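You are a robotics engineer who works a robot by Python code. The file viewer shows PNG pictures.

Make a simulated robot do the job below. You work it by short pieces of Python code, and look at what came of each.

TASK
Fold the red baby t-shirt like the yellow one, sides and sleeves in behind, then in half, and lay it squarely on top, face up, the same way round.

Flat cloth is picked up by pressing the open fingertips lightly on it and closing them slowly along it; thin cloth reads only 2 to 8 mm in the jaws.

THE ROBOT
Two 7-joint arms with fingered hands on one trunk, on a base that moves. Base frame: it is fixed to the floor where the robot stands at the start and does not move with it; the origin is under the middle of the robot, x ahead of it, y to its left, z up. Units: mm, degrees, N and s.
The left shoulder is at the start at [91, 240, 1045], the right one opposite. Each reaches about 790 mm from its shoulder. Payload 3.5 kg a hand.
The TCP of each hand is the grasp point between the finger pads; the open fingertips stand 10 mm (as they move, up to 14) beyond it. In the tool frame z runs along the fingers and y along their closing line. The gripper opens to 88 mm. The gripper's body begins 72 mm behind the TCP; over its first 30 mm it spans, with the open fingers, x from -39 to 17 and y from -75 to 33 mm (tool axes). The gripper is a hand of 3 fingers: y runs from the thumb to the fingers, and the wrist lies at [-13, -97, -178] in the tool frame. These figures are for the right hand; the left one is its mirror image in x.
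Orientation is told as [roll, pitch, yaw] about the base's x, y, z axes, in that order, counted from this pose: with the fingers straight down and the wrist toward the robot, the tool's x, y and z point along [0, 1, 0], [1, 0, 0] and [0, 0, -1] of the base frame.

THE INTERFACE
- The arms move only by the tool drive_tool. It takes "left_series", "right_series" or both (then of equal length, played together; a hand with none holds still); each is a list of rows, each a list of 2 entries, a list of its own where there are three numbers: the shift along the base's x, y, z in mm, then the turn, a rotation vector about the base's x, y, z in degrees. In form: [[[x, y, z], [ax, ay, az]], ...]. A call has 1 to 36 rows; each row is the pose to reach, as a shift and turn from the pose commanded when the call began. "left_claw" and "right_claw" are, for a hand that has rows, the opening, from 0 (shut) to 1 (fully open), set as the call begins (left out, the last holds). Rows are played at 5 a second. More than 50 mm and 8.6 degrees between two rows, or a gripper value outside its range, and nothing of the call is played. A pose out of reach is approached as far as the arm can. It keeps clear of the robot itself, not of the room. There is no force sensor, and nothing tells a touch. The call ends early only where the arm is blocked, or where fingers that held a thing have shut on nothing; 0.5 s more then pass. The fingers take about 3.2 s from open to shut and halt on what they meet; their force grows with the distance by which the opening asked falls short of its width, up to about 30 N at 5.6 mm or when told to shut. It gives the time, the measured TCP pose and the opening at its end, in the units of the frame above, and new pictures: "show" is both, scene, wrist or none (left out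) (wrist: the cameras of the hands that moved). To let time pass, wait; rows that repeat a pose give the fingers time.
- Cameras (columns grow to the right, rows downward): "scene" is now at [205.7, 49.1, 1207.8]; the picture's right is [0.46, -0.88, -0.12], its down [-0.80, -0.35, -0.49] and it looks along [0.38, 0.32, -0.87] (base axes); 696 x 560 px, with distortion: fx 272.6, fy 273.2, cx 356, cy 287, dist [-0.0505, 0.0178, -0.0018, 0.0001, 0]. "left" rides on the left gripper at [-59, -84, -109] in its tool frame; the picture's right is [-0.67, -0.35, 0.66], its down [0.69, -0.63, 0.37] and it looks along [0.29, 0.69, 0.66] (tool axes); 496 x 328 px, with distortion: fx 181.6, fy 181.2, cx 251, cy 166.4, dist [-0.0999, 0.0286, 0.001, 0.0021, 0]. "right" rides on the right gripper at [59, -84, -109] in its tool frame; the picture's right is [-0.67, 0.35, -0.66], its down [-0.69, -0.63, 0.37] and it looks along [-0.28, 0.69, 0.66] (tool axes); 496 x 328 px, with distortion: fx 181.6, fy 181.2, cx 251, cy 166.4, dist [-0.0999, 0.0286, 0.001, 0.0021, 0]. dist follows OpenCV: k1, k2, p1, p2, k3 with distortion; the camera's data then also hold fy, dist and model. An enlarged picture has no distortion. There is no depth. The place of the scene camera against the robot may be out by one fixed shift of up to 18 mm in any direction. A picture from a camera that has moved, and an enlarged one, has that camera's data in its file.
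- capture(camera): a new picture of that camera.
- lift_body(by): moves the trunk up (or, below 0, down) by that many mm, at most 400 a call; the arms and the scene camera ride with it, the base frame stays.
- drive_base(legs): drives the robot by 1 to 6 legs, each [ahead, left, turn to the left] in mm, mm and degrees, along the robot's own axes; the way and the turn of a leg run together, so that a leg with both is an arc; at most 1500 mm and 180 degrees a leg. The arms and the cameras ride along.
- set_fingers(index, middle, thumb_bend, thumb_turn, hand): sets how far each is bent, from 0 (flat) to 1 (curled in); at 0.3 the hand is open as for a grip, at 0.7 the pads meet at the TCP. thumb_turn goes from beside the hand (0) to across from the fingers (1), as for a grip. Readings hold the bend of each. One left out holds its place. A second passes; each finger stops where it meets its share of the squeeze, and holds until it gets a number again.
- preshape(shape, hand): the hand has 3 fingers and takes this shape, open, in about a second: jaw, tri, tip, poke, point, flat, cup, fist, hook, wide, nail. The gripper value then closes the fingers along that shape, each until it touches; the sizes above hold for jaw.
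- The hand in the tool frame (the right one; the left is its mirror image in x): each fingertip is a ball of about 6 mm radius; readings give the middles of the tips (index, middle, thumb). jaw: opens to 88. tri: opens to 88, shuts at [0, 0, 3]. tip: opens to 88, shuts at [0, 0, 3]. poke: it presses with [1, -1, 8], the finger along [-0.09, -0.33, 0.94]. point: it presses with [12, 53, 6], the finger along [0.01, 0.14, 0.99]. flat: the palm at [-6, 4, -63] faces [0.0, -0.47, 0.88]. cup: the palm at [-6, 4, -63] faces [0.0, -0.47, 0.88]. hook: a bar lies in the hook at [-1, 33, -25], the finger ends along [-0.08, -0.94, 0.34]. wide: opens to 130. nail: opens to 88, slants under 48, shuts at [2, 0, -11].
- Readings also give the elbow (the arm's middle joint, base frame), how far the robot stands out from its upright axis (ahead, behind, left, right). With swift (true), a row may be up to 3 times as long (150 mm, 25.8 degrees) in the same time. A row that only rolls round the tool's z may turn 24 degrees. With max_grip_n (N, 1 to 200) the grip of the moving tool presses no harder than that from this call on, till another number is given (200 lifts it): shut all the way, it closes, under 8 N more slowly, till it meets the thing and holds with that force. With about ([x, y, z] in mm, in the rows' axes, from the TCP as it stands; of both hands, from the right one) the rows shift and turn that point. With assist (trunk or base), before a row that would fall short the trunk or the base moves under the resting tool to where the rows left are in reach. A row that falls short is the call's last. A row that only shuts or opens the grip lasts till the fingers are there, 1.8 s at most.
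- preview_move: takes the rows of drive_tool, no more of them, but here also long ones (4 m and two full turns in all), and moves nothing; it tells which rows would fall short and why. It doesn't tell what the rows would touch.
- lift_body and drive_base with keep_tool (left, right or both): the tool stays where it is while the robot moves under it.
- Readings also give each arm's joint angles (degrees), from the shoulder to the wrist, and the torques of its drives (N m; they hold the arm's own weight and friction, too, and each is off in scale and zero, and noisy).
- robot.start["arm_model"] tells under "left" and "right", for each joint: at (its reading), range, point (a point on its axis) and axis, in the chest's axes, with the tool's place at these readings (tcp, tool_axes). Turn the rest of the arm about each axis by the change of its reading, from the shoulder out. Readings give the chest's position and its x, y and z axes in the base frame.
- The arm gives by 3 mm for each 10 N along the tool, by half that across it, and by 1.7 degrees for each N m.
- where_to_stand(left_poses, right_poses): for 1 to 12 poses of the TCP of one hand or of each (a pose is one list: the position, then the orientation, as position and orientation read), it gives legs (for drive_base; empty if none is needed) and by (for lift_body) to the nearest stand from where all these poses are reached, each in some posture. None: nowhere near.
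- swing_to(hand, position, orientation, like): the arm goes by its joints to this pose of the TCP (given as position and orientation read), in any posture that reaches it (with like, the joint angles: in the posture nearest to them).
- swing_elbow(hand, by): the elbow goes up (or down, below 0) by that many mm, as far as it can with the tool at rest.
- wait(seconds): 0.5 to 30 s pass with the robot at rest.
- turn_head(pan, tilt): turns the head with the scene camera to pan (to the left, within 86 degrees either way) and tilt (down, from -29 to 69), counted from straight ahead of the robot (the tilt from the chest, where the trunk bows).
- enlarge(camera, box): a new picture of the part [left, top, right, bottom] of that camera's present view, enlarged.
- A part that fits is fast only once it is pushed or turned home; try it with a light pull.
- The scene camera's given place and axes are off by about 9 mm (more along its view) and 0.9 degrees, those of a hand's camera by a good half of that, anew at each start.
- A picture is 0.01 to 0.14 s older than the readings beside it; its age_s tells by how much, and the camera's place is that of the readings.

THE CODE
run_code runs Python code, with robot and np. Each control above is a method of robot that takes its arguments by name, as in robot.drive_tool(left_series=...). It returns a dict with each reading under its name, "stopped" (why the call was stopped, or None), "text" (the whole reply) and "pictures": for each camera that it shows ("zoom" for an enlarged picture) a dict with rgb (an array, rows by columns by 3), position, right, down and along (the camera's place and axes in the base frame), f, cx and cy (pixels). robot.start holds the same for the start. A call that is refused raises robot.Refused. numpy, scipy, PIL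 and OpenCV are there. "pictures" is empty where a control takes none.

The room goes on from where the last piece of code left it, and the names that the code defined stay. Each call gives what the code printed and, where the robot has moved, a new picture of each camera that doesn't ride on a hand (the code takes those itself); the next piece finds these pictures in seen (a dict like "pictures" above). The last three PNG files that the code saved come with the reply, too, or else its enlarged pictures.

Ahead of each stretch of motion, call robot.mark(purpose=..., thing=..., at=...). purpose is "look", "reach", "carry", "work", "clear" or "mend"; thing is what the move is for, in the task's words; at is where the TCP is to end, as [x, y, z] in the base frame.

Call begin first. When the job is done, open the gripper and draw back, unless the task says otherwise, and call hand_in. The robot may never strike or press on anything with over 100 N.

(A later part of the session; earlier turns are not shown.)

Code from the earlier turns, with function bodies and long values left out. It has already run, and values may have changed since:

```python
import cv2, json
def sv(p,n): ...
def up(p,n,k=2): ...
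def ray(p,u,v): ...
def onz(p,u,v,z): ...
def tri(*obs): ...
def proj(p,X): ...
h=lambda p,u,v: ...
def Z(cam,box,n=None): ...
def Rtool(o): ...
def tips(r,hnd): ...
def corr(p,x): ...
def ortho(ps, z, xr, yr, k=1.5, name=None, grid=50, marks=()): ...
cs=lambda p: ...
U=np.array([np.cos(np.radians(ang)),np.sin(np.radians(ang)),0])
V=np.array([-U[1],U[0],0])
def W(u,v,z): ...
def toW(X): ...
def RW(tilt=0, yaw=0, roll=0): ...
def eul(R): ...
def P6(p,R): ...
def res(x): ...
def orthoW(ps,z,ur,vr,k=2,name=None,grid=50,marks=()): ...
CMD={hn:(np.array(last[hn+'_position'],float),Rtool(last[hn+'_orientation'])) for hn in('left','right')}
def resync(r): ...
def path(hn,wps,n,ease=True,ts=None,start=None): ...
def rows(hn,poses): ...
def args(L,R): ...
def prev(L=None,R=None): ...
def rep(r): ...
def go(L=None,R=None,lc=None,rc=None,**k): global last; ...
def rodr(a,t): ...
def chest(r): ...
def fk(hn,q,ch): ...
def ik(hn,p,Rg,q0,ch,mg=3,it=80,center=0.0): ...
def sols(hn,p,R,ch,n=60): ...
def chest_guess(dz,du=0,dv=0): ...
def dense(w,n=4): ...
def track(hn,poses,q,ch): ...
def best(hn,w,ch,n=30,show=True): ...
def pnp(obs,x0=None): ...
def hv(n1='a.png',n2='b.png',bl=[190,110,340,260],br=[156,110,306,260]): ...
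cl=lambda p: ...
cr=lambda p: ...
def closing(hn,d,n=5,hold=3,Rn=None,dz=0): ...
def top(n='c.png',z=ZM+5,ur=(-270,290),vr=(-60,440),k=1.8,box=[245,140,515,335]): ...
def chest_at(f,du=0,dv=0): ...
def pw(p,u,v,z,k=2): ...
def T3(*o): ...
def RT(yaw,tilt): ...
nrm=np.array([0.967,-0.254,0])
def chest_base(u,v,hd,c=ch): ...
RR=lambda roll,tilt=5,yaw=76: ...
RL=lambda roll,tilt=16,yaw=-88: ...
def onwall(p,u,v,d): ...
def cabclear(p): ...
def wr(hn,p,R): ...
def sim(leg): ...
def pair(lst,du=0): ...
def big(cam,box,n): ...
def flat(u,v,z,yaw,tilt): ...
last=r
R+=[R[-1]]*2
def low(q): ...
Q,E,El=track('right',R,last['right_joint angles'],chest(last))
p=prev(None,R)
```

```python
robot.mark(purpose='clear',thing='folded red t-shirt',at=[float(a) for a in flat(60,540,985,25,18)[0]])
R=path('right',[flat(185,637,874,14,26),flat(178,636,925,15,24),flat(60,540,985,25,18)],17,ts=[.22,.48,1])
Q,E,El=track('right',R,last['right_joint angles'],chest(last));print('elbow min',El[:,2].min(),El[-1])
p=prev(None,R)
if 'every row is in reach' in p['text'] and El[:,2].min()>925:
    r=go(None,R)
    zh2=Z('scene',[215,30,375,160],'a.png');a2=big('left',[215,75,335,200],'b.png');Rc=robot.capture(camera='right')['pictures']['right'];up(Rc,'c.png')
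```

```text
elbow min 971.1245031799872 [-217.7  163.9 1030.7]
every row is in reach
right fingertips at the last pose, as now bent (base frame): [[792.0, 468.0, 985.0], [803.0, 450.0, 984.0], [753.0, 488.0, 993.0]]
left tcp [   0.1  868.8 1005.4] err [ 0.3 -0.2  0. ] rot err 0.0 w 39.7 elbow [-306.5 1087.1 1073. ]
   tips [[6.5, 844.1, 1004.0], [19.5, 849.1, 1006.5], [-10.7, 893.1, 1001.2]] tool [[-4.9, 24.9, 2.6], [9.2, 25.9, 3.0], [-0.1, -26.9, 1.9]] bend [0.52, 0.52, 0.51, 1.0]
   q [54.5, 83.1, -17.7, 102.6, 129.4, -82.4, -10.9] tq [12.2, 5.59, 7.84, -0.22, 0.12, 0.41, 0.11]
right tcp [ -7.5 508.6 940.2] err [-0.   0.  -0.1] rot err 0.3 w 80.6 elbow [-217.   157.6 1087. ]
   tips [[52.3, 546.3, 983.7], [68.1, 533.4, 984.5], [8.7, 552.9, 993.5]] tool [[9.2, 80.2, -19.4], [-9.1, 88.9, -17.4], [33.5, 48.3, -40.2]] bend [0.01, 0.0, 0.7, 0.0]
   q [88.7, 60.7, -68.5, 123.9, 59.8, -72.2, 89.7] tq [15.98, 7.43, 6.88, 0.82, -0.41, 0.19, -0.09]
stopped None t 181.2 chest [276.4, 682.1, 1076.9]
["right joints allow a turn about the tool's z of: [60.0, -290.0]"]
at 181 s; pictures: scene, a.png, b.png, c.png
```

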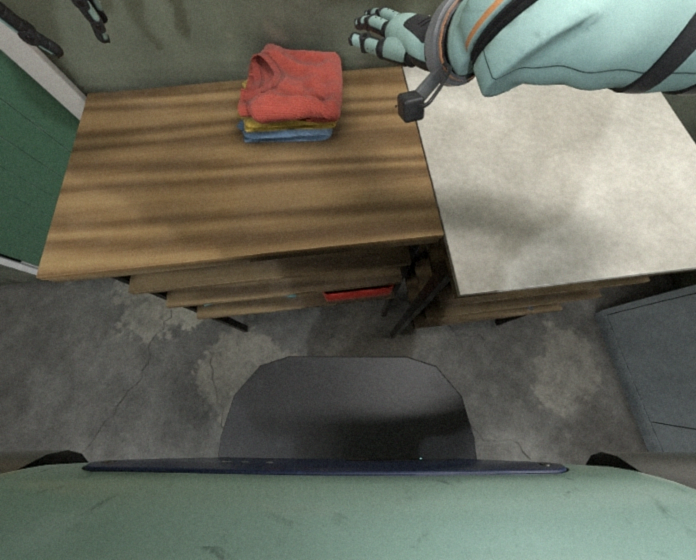

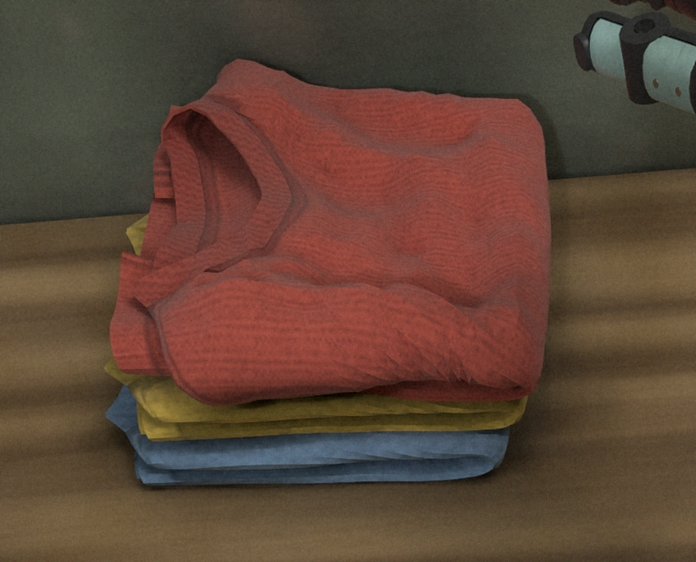

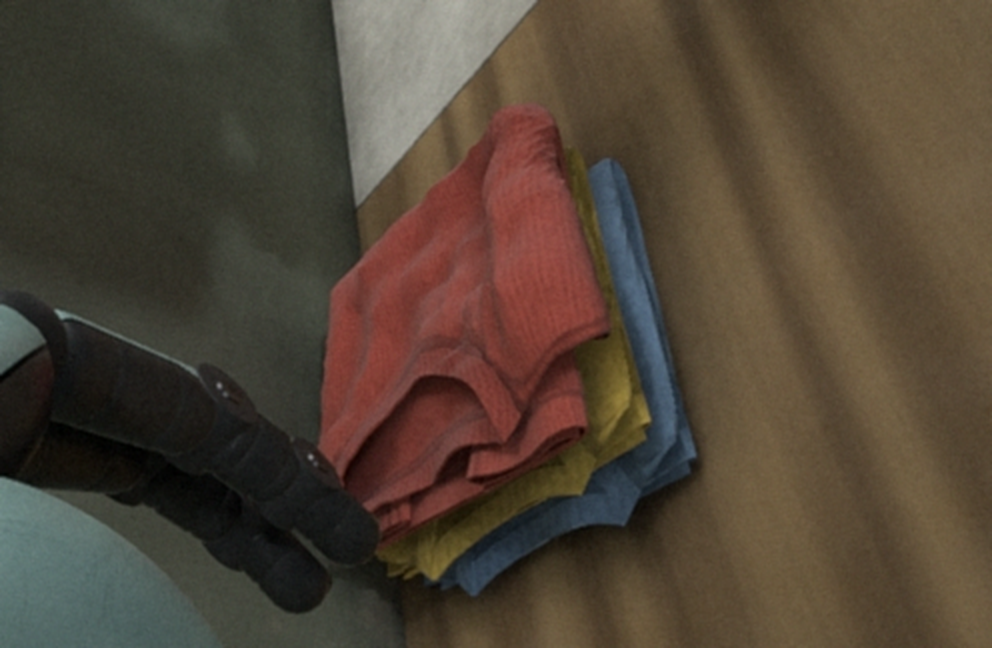

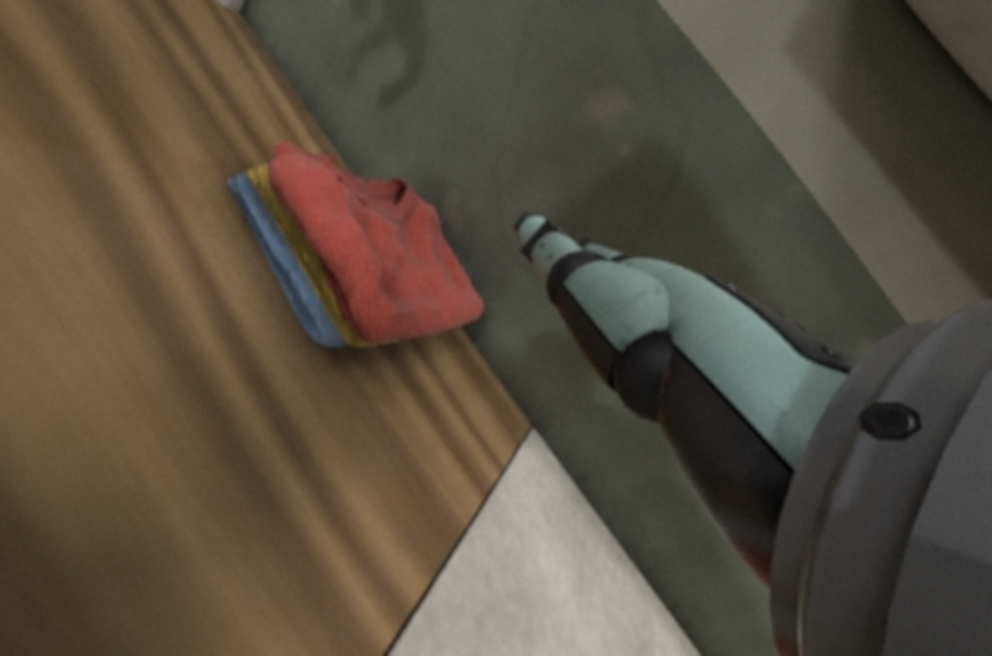

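```python
b2=big('right',[105,60,255,185],'a.png')
Zs=cs(zh2);A_=cl(a2);B_=cr(Rc)
print('red near fold',T3((Zs,535,390),h(A_,540,110),h(B_,368,340)))
print('red far fold',T3((Zs,532,108),h(A_,332,292),h(B_,483,310)))
print('red far shoulder',T3((Zs,236,59),h(B_,432,205)))
print('red near shoulder',T3((Zs,195,402),h(A_,609,333)))
print('red near hem',T3((Zs,113,362),h(A_,587,430)))
print('red far hem',T3((Zs,171,105),h(A_,380,535)))
print('red collar top',T3((Zs,190,108),h(B_,402,180)))
print('yellow near hem',T3((Zs,141,437),h(A_,651,421)),'yellow collar',T3((Zs,104,364),h(A_,582,494)),T3((Zs,125,228),h(A_,428,580)))
print('blue near hem',T3((Zs,138,483),h(A_,693,470)))
orthoW([Zs],870,(-10,260),(540,820),3,'b.png',grid=25,marks=[(41,745),(195,742),(45,590),(190,595)])
```

```text
red near fold (array([ 43.6, 581.5, 861.9]), [3.2, 4.2, 1.3])
red far fold (array([193.5, 580.3, 871.2]), [1.1, 1.9, 1.3])
red far shoulder (array([209.2, 708.5, 882.3]), [0.4, 0.4])
red near shoulder (array([ 32.6, 717. , 868.3]), [1.5, 1.5])
red near hem (array([ 48.8, 749.7, 871.5]), [0.0, 0.0])
red far hem (array([174.6, 735.5, 875.4]), [9.5, 9.5])
red collar top (array([159.3, 720.7, 892.6]), [1.1, 1.1])
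yellow near hem (array([ 35.6, 745.7, 850.2]), [1.3, 1.3]) yellow collar (array([ 67. , 761.7, 856.3]), [0.0, 0.0]) (array([152.8, 762.5, 854.2]), [1.6, 1.6])
blue near hem (array([ 37.9, 756.5, 826.1]), [1.8, 1.8])
at 181 s; pictures: a.png, b.png
```

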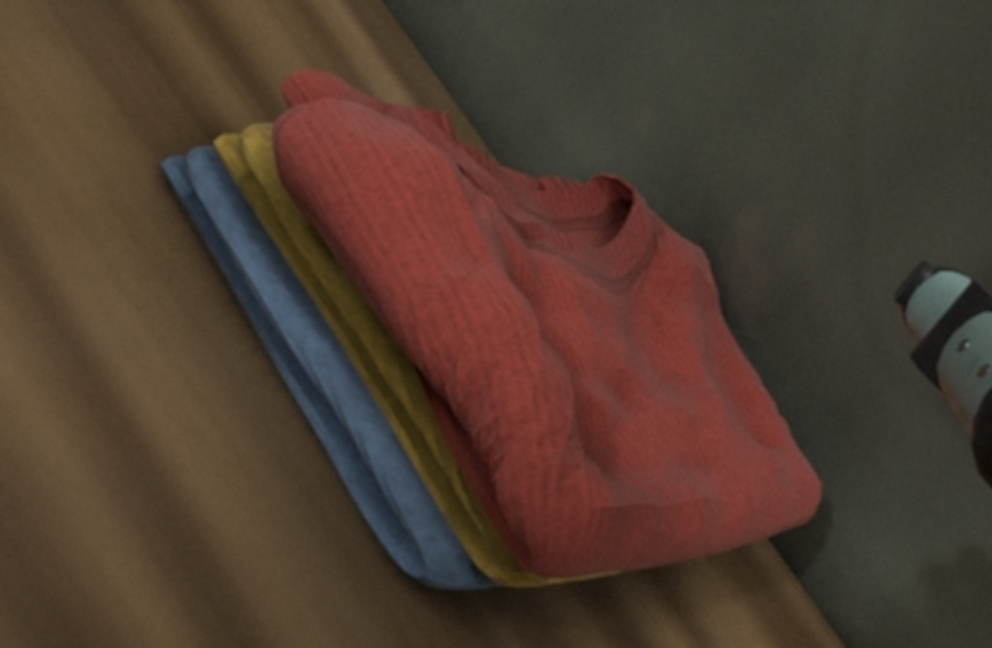

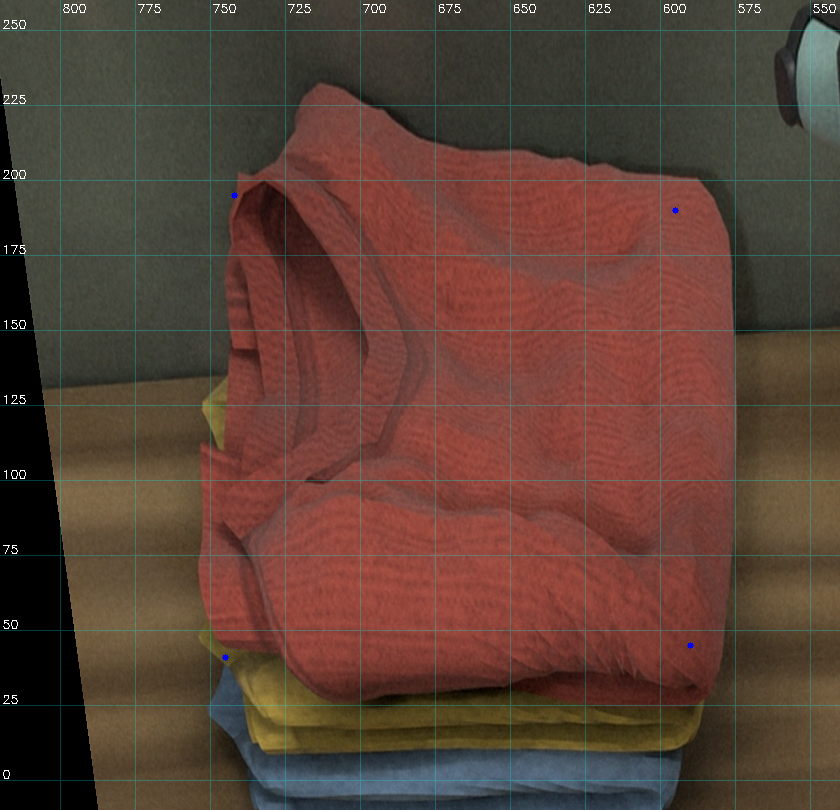

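```python
robot.mark(purpose='clear',thing='stack of shirts',at=[float(a) for a in CMD['right'][0]-35*U-60*V+[0,0,30]])
L=path('left',[(CMD['left'][0]-50*U+10*V+[0,0,10],CMD['left'][1])],9);R=path('right',[(CMD['right'][0]-35*U-60*V+[0,0,30],CMD['right'][1])],9)
Q,E,El=track('right',R,last['right_joint angles'],chest(last));print('elbow min',El[:,2].min(),'cab',min(round(cabclear(wr('right',*q))) for q in R))
p=prev(L,R)
if 'every row is in reach' in p['text'] and El[:,2].min()>950:
    r=go(L,R,lc=1.0)
zh3=Z('scene',[215,30,375,160],'a.png')
print('change in picture',np.abs(cv2.GaussianBlur(zh3['rgb'].astype(float),(0,0),3)-cv2.GaussianBlur(zh2['rgb'].astype(float),(0,0),3))[60:490,100:555].mean())
```

```text
elbow min 1086.1352970573241 cab 280
every row is in reach
left fingertips at the last pose, as now bent (base frame): [[801.0, 789.0, 1014.0], [815.0, 789.0, 1017.0], [801.0, 841.0, 1011.0]]
right fingertips at the last pose, as now bent (base frame): [[739.0, 421.0, 1014.0], [750.0, 404.0, 1014.0], [700.0, 442.0, 1023.0]]
left tcp [ -49.7  878.6 1015.8] err [ 0.5 -0.4  0.4] rot err 0.0 w 83.3 elbow [-359.5 1105.9 1105. ]
   tips [[-34.0, 831.4, 1016.6], [-21.0, 837.1, 1018.4], [-69.8, 923.3, 1010.9]] tool [[-5.7, 49.4, 2.4], [8.5, 49.7, 3.4], [0.1, -49.2, 0.7]] bend [0.3, 0.3, 0.34, 0.98]
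   q [38.9, 94.1, -5.4, 111.2, 135.6, -75.5, -13.6] tq [9.48, 6.86, 7.37, -1.24, 0.26, 0.41, 0.1]
right tcp [-42.3 448.4 969.9] err [ 0.2 -0.2 -0.4] rot err 0.3 w 80.6 elbow [-274.1  105.2 1118. ]
   tips [[17.7, 486.0, 1013.3], [33.4, 473.1, 1014.0], [-25.9, 492.7, 1023.2]] tool [[9.2, 80.2, -19.4], [-9.1, 88.9, -17.4], [33.5, 48.3, -40.2]] bend [0.01, 0.0, 0.7, 0.0]
   q [87.7, 76.4, -64.5, 133.8, 66.2, -67.2, 85.2] tq [13.67, 5.8, 6.21, 0.51, -0.38, 0.12, -0.08]
stopped None t 183.5 chest [275.9, 682.2, 1076.9]
["left joints allow a turn about the tool's z of: [50.0, -140.0]", "right joints allow a turn about the tool's z of: [60.0, -150.0]"]
change in picture 2.7112167836961225
at 183 s; pictures: scene, a.png
```

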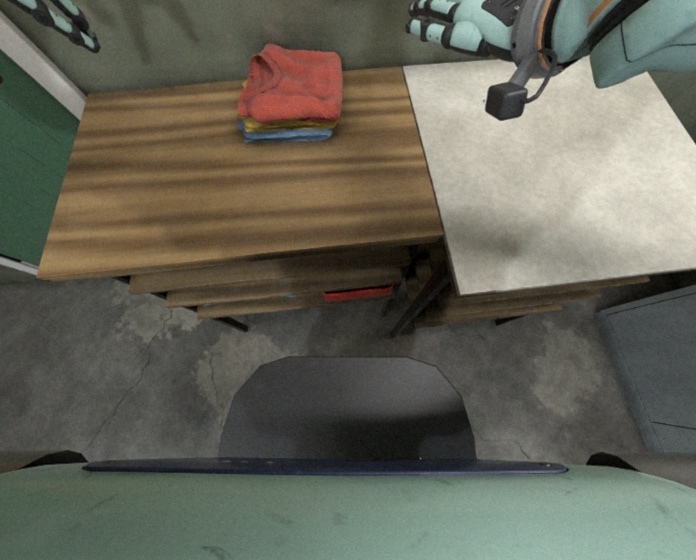

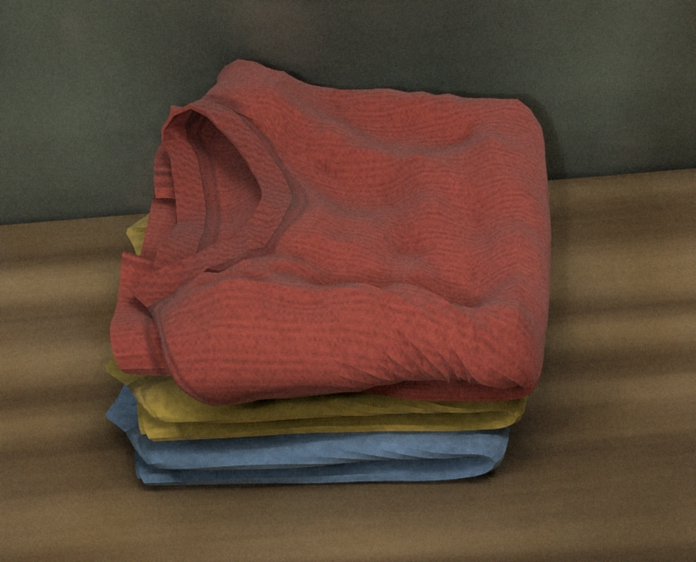

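Request:
hand_in()

```text
Handed in.
```

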